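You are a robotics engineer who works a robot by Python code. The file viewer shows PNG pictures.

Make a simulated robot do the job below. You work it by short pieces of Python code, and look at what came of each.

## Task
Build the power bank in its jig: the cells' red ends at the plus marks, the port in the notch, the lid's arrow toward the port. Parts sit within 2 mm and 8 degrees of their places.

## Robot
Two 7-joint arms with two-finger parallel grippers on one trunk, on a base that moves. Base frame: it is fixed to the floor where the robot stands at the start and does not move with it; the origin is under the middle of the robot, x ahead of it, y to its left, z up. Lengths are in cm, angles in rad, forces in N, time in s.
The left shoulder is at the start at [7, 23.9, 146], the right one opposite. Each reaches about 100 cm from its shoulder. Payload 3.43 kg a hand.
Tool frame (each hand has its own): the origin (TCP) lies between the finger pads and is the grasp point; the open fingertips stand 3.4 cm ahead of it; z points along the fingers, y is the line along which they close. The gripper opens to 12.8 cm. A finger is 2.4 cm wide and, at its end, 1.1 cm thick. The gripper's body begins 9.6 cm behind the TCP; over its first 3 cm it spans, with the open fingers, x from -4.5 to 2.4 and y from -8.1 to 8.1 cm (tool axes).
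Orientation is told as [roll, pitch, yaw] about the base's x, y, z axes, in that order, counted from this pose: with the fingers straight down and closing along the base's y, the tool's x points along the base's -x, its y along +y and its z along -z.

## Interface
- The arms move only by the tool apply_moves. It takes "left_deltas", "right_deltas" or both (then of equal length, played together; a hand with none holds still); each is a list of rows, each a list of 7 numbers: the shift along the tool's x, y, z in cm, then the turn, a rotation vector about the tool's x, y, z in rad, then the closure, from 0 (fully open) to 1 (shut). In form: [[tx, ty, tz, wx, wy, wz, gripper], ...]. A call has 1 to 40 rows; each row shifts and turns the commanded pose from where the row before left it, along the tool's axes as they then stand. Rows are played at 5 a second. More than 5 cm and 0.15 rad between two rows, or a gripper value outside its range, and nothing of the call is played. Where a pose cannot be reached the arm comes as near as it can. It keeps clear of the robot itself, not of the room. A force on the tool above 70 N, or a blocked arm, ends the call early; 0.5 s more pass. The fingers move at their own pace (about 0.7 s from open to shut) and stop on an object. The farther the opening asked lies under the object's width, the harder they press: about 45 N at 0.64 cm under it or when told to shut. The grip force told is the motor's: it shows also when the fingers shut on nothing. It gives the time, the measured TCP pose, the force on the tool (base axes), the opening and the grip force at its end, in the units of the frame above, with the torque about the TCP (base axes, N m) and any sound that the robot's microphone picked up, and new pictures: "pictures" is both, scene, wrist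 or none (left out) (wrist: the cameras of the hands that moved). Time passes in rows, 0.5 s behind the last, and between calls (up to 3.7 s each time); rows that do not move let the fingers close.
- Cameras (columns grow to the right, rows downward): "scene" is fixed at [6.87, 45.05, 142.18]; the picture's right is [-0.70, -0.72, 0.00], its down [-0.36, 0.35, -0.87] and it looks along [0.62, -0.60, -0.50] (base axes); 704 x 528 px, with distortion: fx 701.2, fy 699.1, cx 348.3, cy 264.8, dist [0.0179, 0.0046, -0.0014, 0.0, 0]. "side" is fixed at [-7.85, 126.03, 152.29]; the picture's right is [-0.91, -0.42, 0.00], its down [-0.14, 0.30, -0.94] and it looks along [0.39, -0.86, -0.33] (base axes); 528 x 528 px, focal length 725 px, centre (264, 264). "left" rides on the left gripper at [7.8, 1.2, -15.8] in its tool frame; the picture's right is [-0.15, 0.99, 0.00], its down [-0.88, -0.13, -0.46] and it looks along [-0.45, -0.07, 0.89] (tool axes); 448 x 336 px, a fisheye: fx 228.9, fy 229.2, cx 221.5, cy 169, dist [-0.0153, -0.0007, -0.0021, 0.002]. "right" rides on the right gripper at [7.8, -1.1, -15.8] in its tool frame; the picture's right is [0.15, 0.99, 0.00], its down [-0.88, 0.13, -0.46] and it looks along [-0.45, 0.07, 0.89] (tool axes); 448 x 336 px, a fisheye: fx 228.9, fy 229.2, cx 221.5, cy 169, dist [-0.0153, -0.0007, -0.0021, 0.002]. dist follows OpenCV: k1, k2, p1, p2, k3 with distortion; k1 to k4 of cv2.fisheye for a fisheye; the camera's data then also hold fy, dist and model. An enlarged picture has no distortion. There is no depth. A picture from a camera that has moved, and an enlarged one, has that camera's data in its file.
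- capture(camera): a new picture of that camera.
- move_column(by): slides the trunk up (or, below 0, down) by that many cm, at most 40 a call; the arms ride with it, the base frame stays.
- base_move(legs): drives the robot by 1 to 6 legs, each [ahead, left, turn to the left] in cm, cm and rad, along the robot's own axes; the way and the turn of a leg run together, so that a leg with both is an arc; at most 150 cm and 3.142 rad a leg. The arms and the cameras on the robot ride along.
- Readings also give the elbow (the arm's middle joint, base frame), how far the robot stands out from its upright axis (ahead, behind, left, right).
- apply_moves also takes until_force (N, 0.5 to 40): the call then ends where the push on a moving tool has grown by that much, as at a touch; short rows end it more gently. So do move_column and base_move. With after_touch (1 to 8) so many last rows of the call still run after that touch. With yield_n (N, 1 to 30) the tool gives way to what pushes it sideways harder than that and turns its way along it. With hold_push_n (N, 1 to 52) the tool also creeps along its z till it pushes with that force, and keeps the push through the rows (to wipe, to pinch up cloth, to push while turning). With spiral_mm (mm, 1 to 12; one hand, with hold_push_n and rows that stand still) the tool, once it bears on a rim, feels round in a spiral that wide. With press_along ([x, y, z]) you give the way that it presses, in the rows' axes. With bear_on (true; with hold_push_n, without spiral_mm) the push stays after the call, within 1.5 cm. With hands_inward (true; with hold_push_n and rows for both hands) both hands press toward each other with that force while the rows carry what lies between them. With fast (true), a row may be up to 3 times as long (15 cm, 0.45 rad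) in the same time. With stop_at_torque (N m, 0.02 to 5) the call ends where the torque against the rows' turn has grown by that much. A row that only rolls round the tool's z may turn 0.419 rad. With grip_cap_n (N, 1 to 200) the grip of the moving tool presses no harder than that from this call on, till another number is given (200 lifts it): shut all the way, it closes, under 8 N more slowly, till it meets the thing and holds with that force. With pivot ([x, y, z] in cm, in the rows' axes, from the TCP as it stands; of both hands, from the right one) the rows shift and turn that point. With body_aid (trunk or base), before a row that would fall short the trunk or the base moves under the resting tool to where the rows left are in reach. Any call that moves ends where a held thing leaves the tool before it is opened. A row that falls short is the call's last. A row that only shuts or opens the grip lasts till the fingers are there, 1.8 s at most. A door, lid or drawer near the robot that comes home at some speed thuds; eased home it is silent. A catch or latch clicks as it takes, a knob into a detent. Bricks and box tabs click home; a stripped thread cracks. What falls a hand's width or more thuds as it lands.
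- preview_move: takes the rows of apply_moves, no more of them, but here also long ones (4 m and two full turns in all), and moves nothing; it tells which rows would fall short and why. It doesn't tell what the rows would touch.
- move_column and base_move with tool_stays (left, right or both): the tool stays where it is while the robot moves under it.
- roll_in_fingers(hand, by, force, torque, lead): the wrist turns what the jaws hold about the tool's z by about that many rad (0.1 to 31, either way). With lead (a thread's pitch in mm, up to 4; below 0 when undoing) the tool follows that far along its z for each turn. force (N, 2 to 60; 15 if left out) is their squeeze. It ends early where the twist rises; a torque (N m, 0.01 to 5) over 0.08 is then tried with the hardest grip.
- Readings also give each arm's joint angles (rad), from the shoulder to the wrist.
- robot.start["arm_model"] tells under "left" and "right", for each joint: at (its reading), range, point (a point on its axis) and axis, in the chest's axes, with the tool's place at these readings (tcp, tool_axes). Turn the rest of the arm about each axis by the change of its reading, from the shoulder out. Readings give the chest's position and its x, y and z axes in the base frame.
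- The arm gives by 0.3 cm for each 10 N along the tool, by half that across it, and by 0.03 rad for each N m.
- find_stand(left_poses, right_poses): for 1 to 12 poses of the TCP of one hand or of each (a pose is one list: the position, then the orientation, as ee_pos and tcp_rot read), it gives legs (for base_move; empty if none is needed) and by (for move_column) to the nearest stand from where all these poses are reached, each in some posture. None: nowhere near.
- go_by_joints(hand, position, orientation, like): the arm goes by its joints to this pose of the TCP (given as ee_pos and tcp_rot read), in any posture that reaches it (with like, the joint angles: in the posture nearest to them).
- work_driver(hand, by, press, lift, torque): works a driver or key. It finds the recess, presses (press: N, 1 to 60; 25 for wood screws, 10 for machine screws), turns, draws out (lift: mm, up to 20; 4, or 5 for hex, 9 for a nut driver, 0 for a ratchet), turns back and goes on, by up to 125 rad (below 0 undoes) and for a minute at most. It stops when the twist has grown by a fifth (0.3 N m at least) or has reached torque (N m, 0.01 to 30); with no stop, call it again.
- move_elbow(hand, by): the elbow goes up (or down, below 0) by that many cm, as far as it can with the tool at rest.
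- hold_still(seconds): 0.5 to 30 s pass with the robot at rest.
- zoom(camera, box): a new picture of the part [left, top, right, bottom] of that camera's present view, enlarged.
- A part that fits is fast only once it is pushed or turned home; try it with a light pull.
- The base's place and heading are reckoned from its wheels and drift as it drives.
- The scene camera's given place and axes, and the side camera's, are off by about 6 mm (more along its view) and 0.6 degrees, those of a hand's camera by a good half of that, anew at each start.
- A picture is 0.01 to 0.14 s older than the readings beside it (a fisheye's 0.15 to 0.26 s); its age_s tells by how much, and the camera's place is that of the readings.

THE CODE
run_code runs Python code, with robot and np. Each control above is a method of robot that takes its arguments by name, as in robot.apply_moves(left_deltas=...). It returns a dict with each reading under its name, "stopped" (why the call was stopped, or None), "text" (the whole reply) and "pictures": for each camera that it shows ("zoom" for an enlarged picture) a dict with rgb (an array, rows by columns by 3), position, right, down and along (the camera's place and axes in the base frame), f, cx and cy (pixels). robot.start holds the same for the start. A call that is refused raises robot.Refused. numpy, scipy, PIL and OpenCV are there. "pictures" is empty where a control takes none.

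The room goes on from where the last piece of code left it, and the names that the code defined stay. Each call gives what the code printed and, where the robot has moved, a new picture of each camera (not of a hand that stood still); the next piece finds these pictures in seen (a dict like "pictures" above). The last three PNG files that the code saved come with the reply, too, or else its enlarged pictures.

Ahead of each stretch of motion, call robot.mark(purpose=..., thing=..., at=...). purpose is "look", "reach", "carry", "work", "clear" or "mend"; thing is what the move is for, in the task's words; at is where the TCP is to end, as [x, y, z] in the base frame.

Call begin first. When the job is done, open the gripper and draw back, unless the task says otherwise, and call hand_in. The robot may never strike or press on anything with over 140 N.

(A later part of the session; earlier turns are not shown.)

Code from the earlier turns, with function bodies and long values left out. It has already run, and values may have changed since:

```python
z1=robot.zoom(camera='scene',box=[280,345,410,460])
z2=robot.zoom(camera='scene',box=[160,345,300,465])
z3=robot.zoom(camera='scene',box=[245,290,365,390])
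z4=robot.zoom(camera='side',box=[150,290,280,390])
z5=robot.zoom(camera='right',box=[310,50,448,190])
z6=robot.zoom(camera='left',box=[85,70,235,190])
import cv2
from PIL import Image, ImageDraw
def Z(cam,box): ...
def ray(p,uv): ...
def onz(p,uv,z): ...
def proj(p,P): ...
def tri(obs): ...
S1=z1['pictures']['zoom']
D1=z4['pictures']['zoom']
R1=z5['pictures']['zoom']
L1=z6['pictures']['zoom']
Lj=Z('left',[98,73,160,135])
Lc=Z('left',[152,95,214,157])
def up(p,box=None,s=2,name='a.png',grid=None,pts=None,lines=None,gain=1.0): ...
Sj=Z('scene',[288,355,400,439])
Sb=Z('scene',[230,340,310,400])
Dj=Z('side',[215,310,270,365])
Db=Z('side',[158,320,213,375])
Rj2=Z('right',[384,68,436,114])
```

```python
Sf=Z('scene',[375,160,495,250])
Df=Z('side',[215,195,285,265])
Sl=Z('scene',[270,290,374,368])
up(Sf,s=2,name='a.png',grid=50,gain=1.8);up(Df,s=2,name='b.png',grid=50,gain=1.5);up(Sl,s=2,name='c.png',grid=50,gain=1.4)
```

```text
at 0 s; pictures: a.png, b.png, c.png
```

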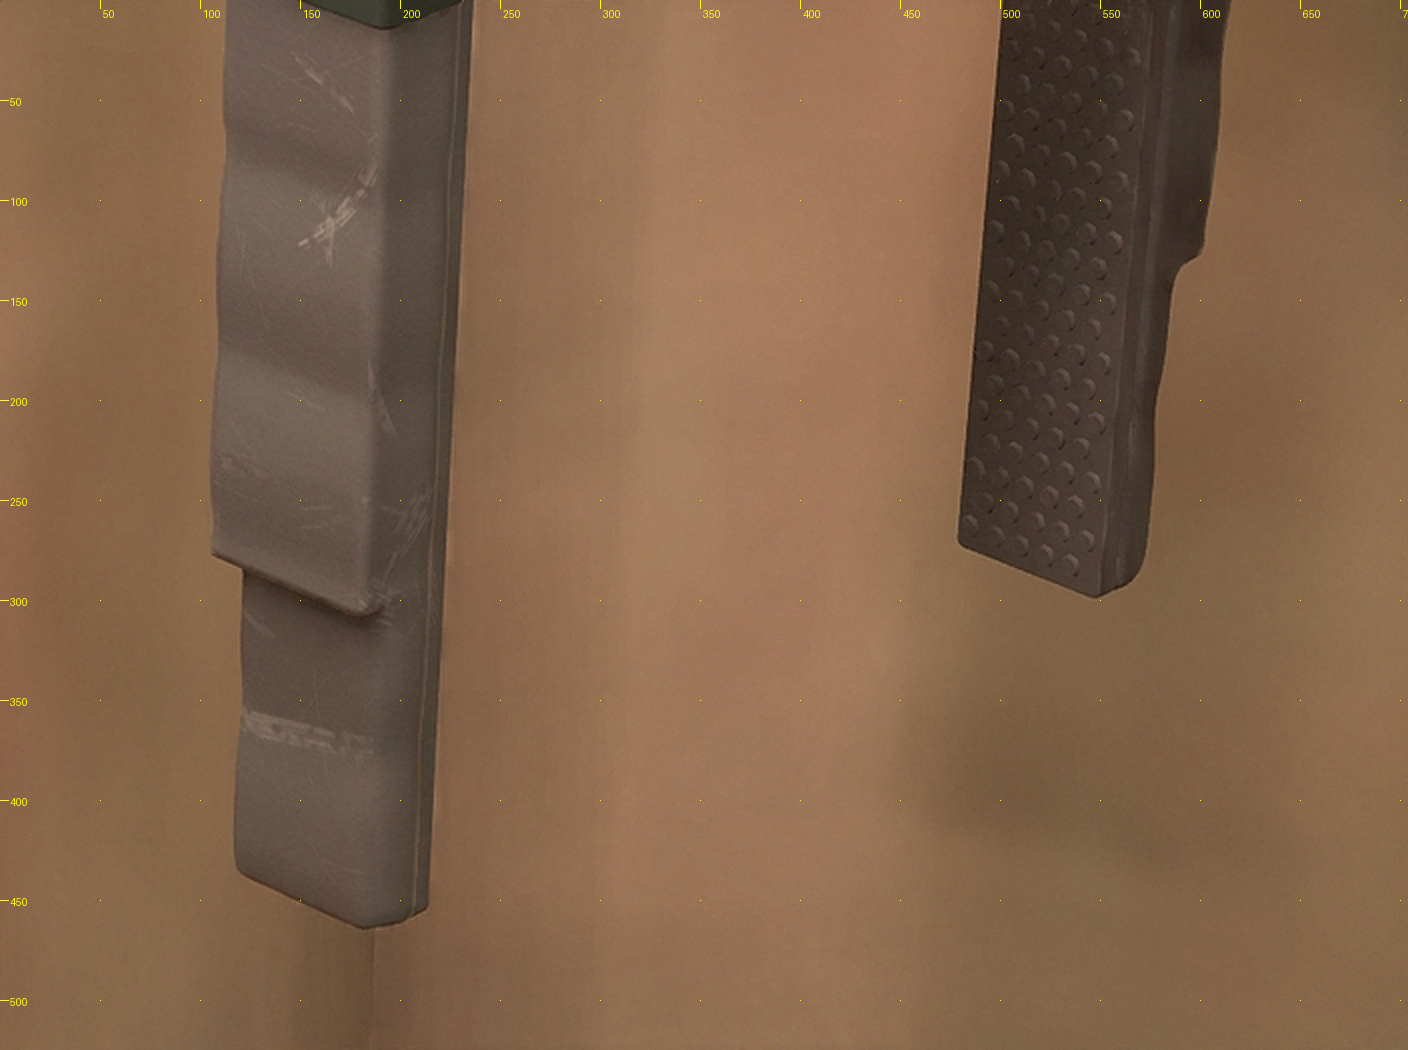

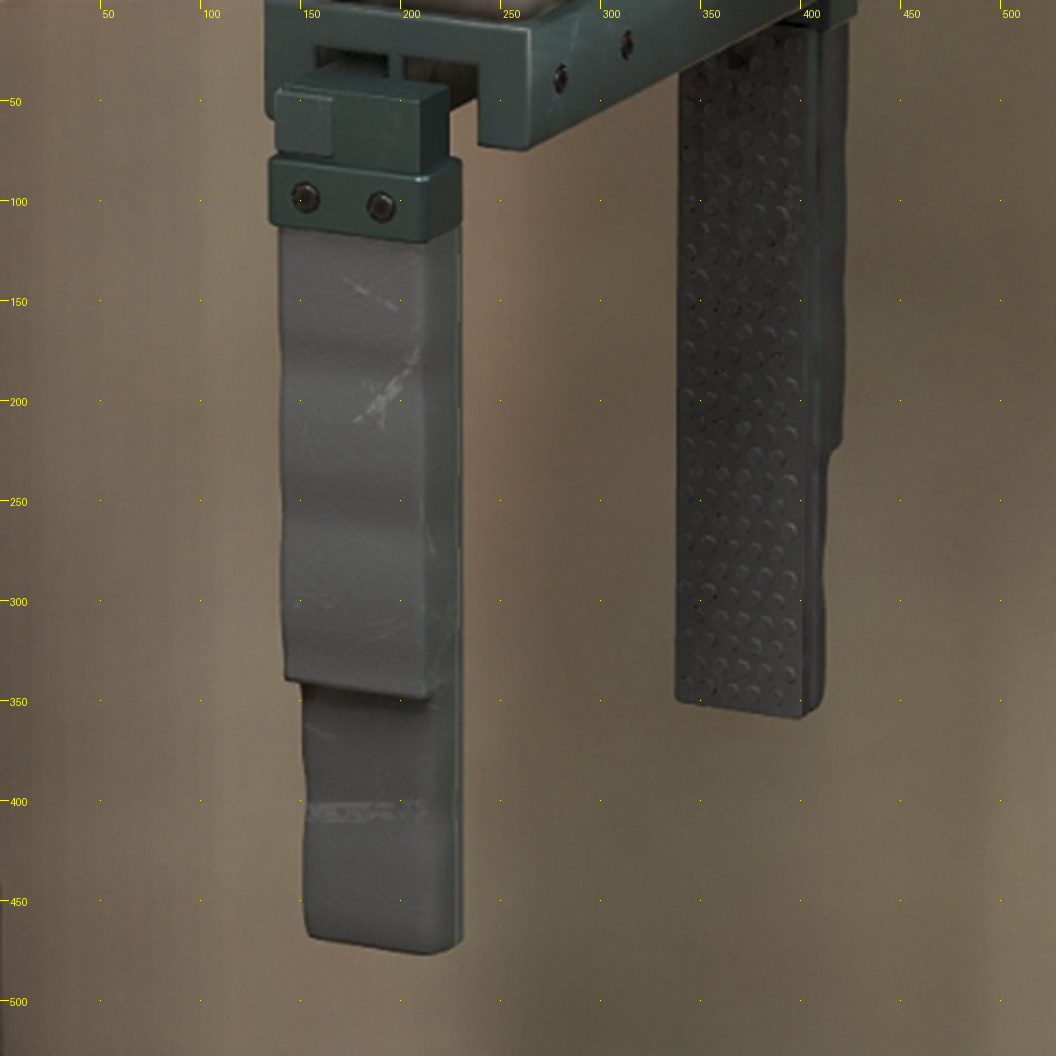

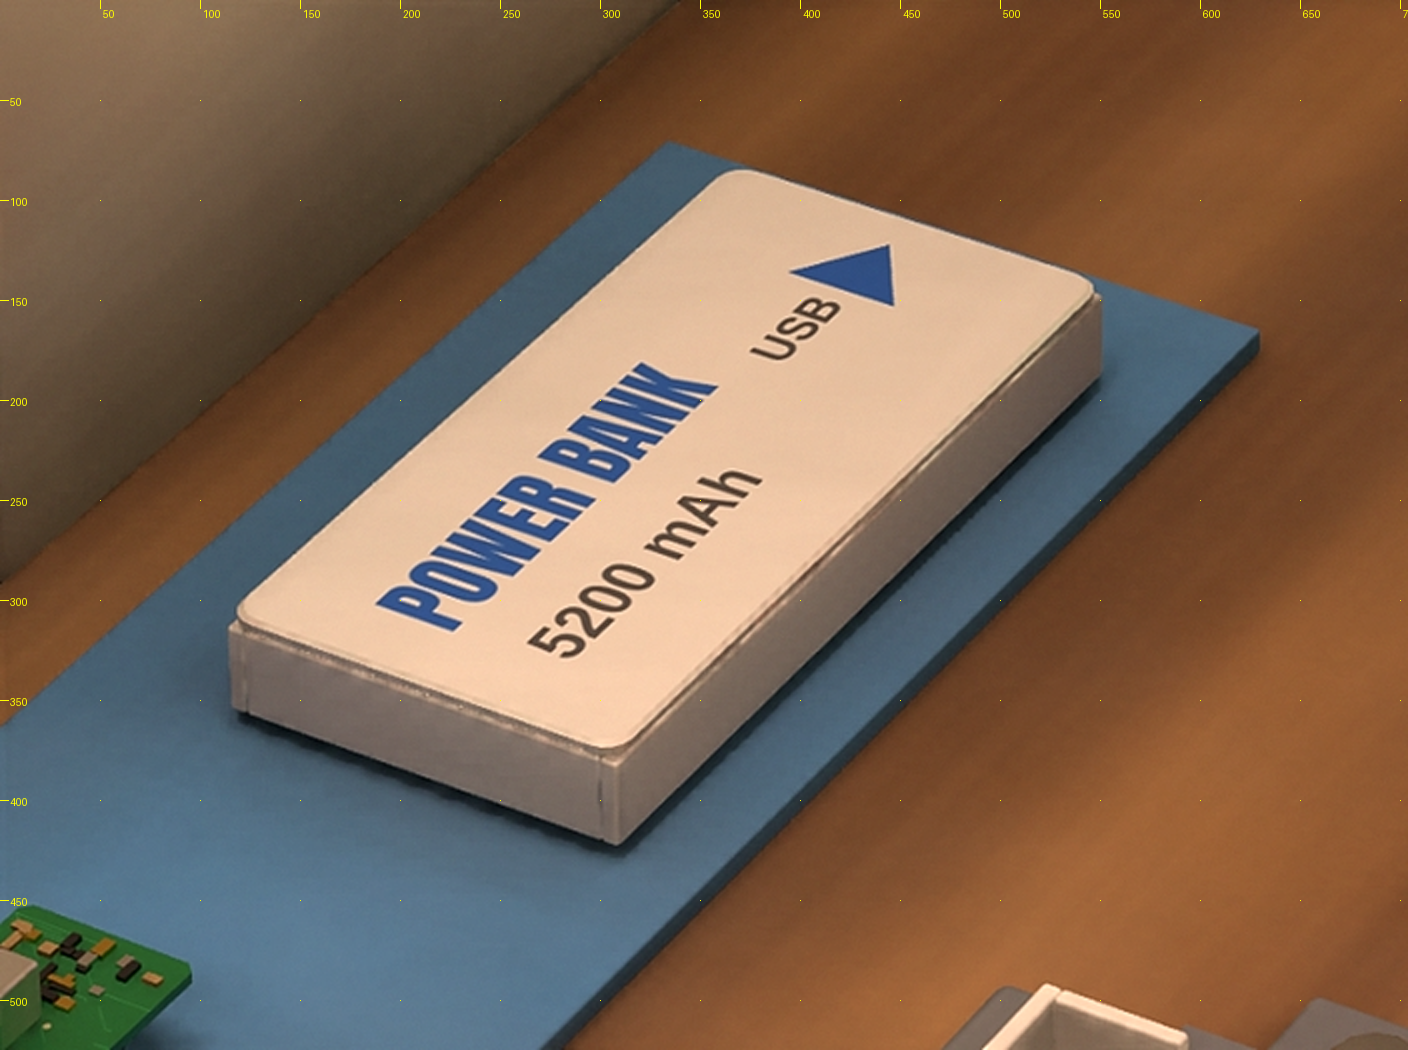

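```python
Sf2=Z('scene',[10,130,250,290])
Df2=Z('side',[135,175,215,255])
Sc=Z('scene',[160,372,272,456])
up(Sf2,s=2,name='a.png',grid=50,gain=1.8);up(Df2,s=2,name='b.png',grid=50,gain=1.5);up(Sc,s=2,name='c.png',grid=50,gain=1.6)
```

```text
at 0 s; pictures: a.png, b.png, c.png
```

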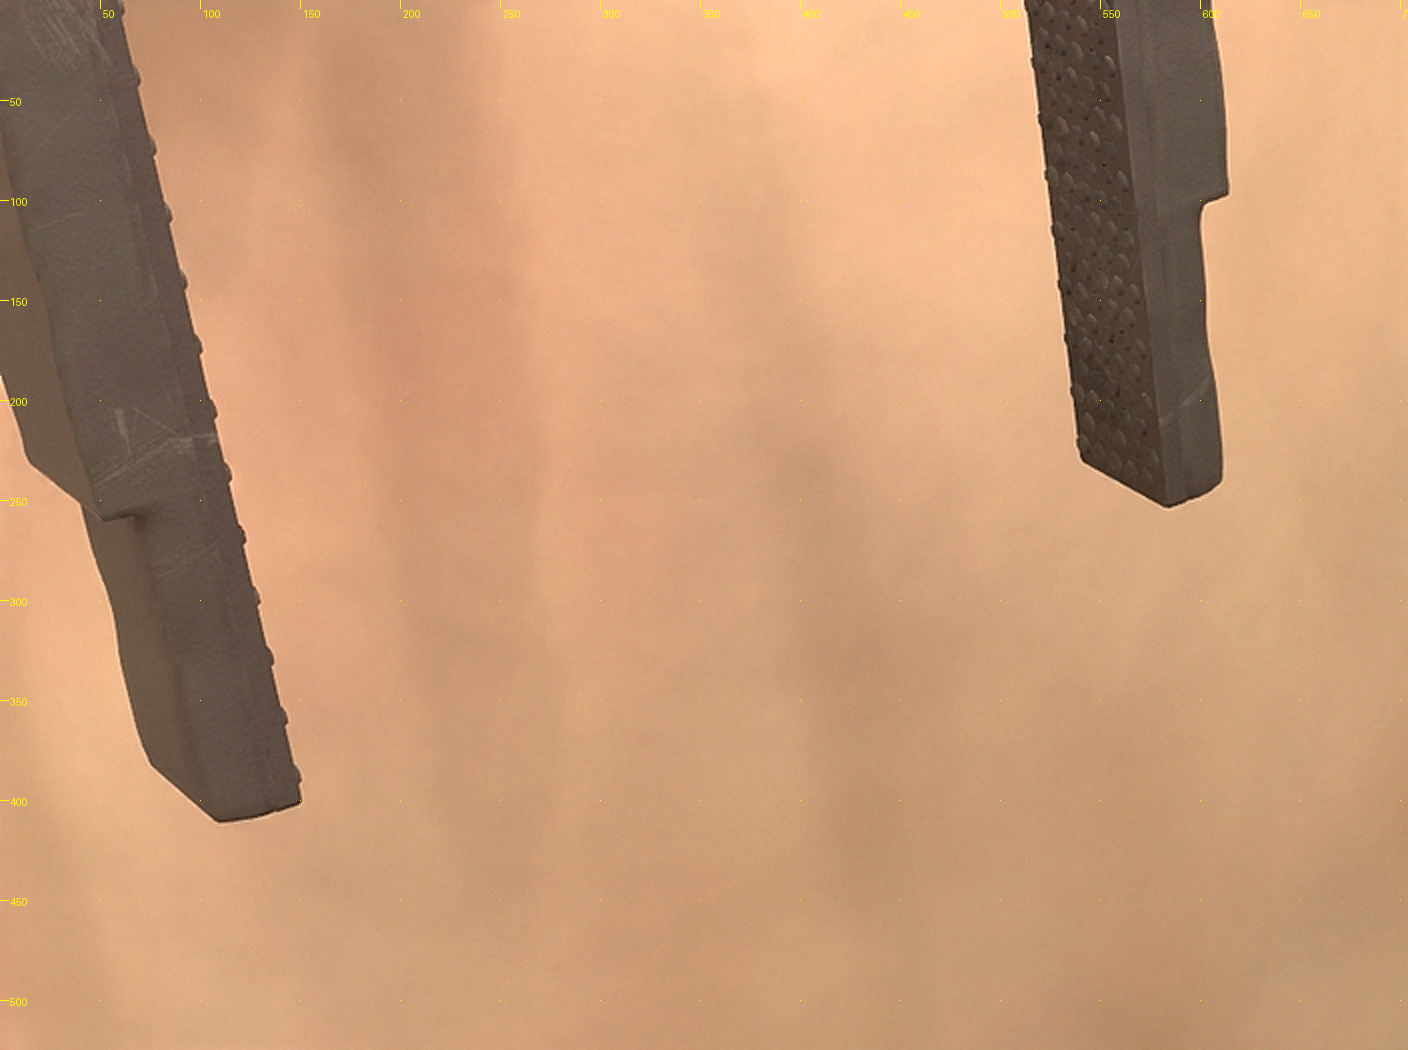

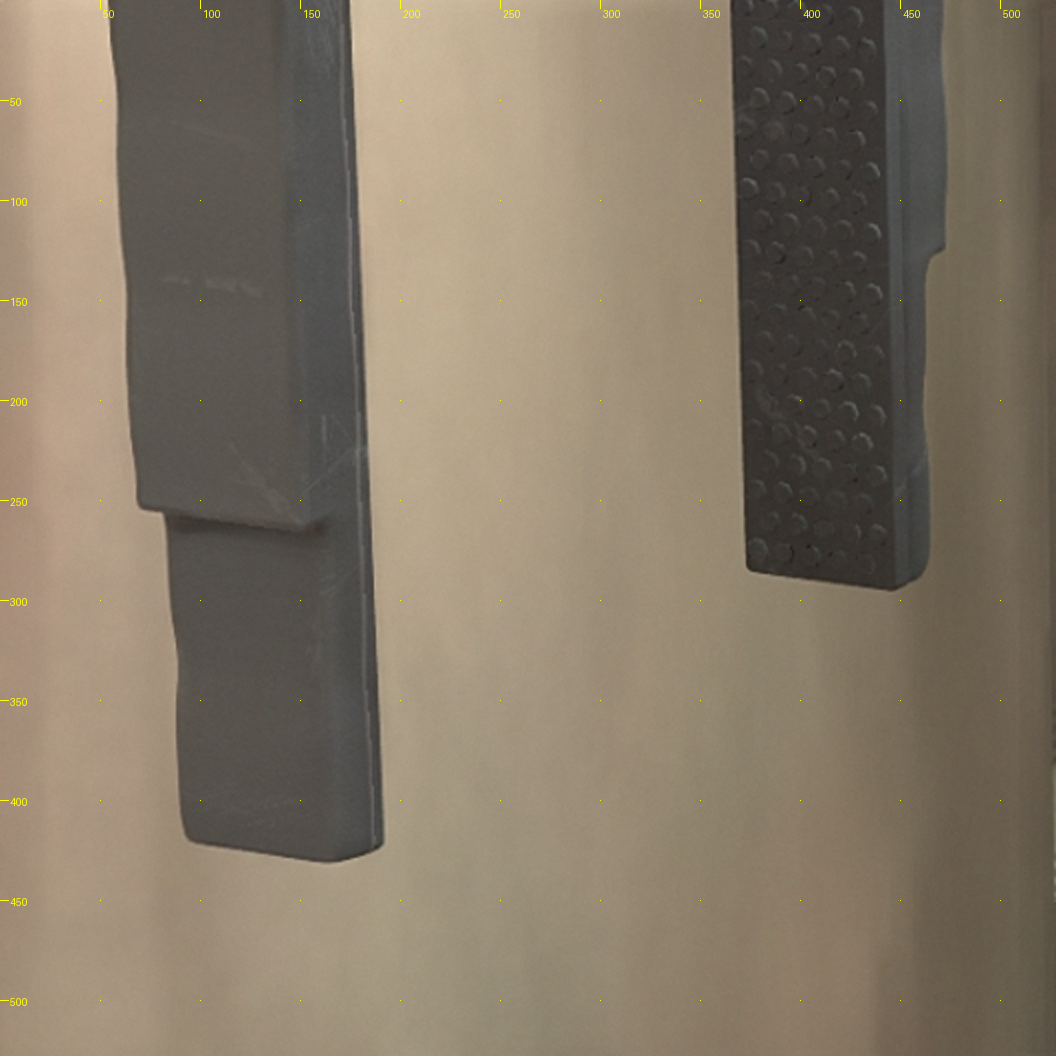

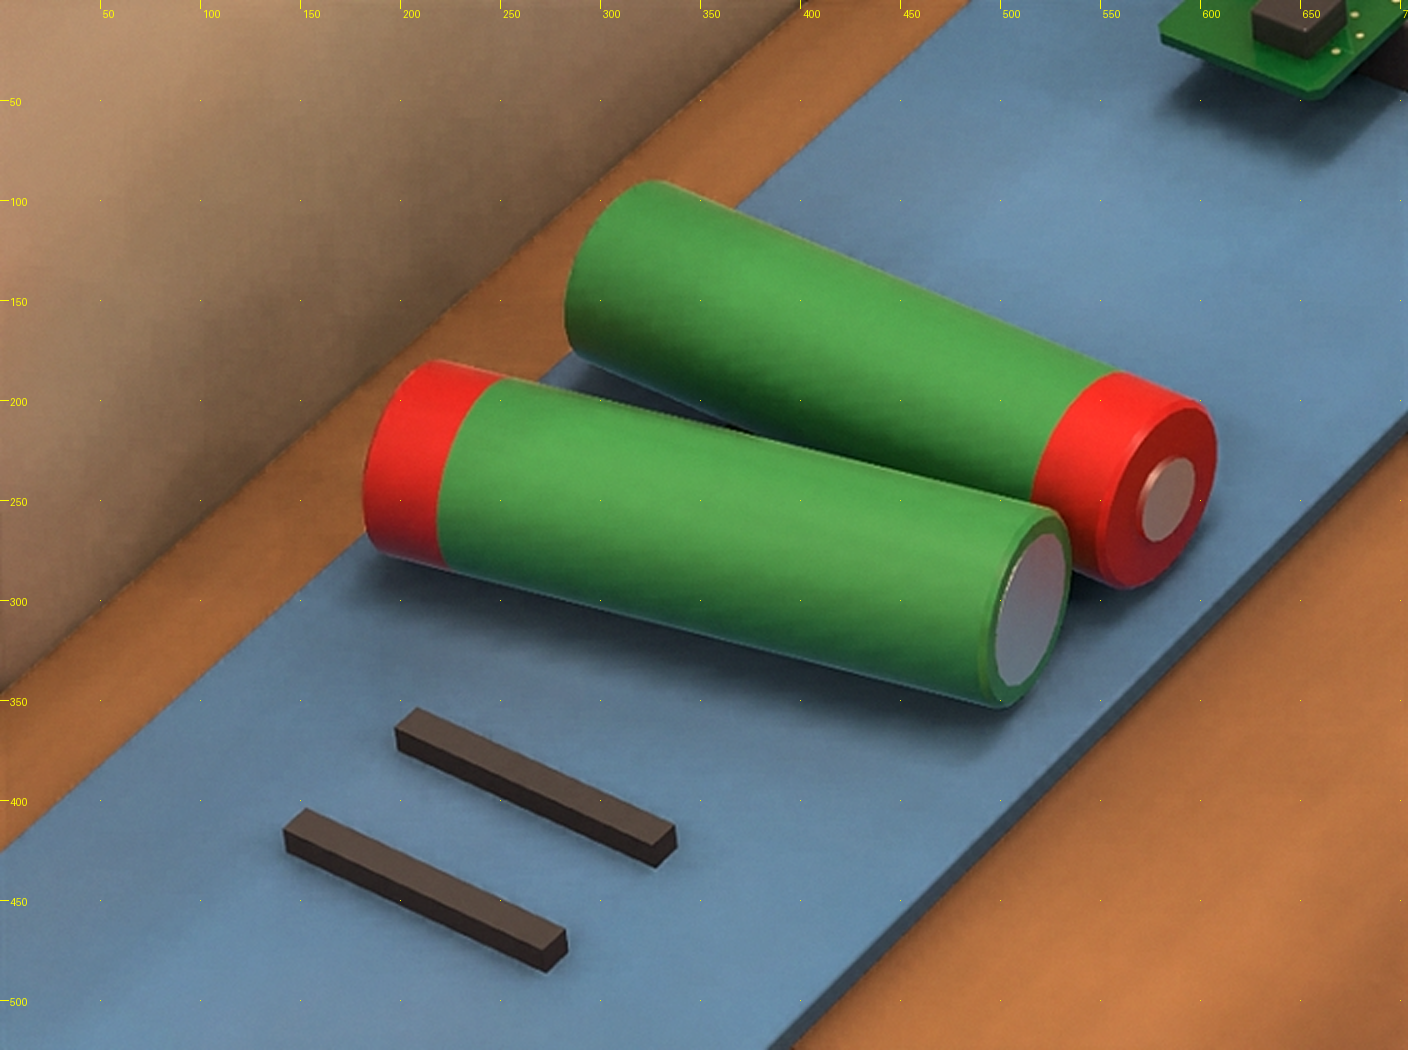

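```python
Dl=Z('side',[178,292,233,347])
Rl=Z('right',[312,120,420,190])
up(Dl,s=2,name='a.png',grid=50,gain=1.3);up(Rl,s=3,name='b.png',grid=50,gain=1.3);up(Lc,s=3,name='c.png',grid=50,gain=1.6)
```

```text
at 0 s; pictures: a.png, b.png, c.png
```

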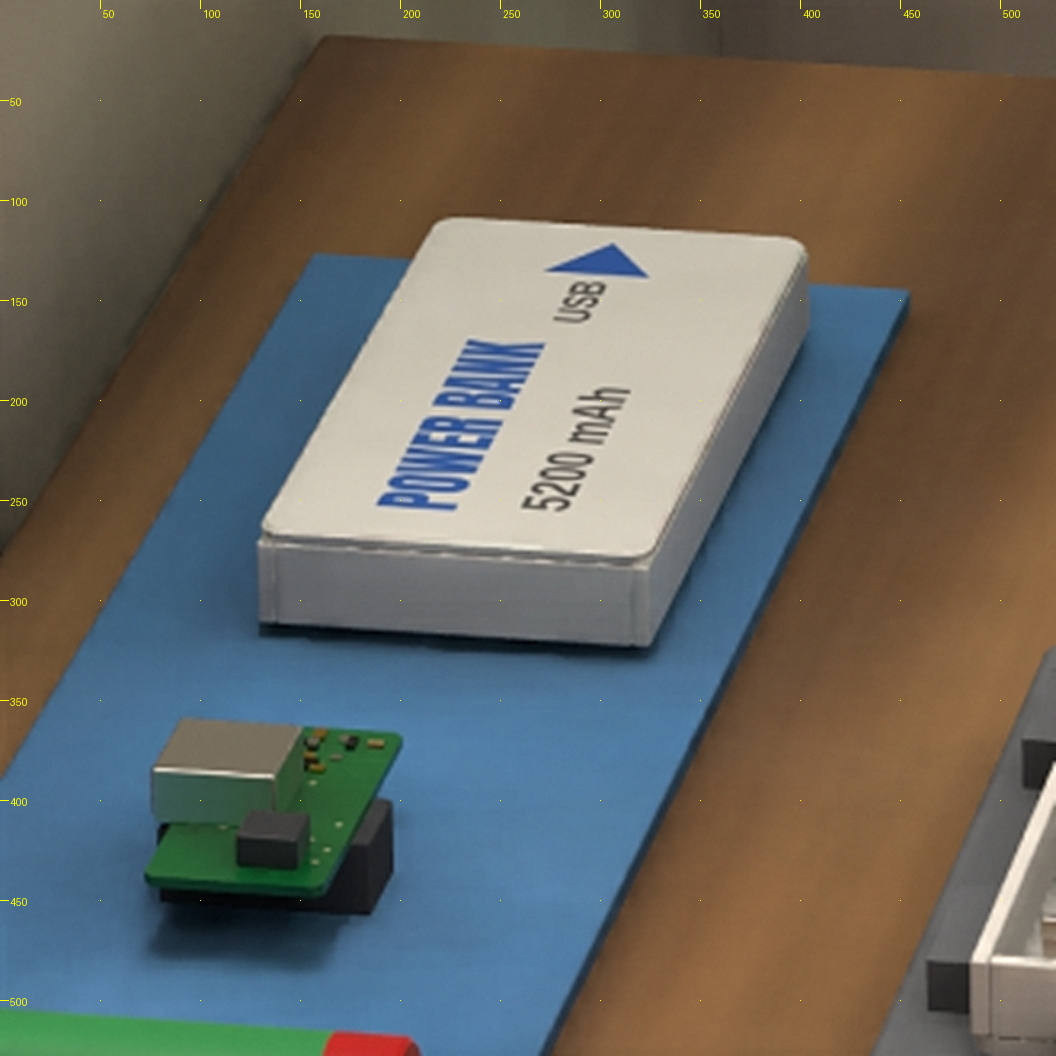

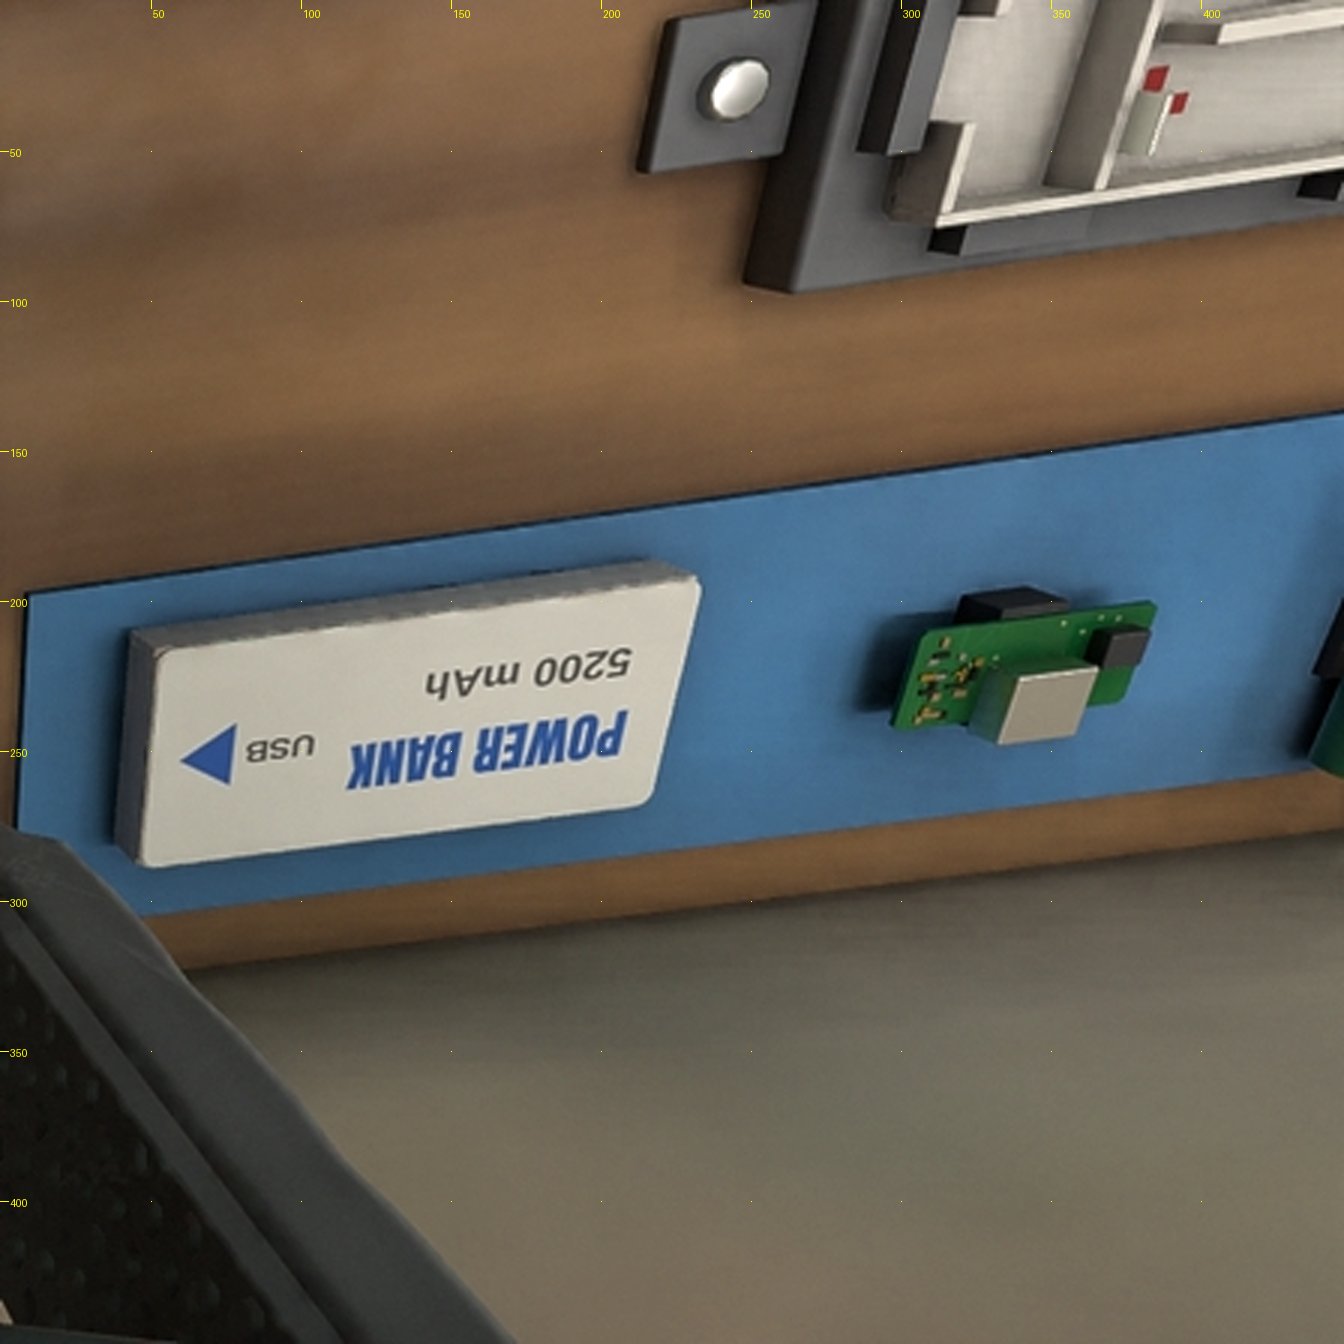

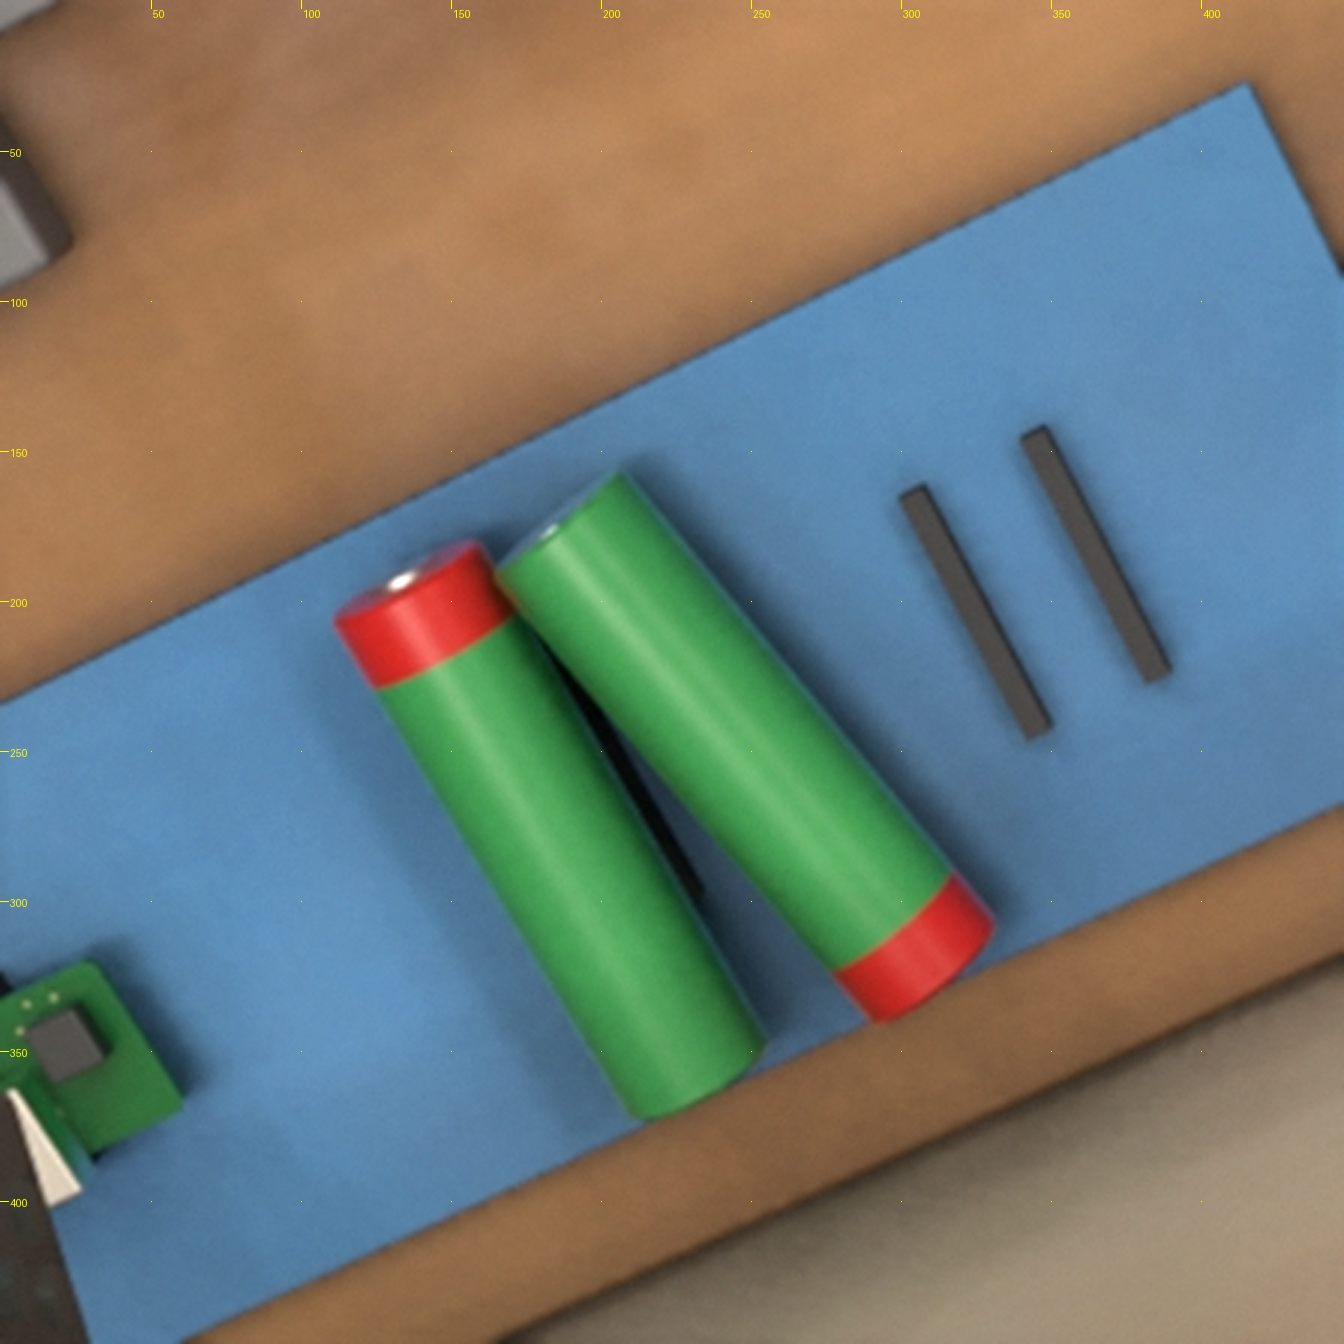

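```python
Rf=Z('right',[110,70,330,230])
Lf=Z('left',[110,70,330,230])
Dh=Z('side',[215,110,315,210])
up(Rf,s=3,name='a.png',grid=50,gain=2);up(Lf,s=3,name='b.png',grid=50,gain=1.8);up(Dh,s=2,name='c.png',grid=50,gain=1.5)
```

```text
at 0 s; pictures: a.png, b.png, c.png
```

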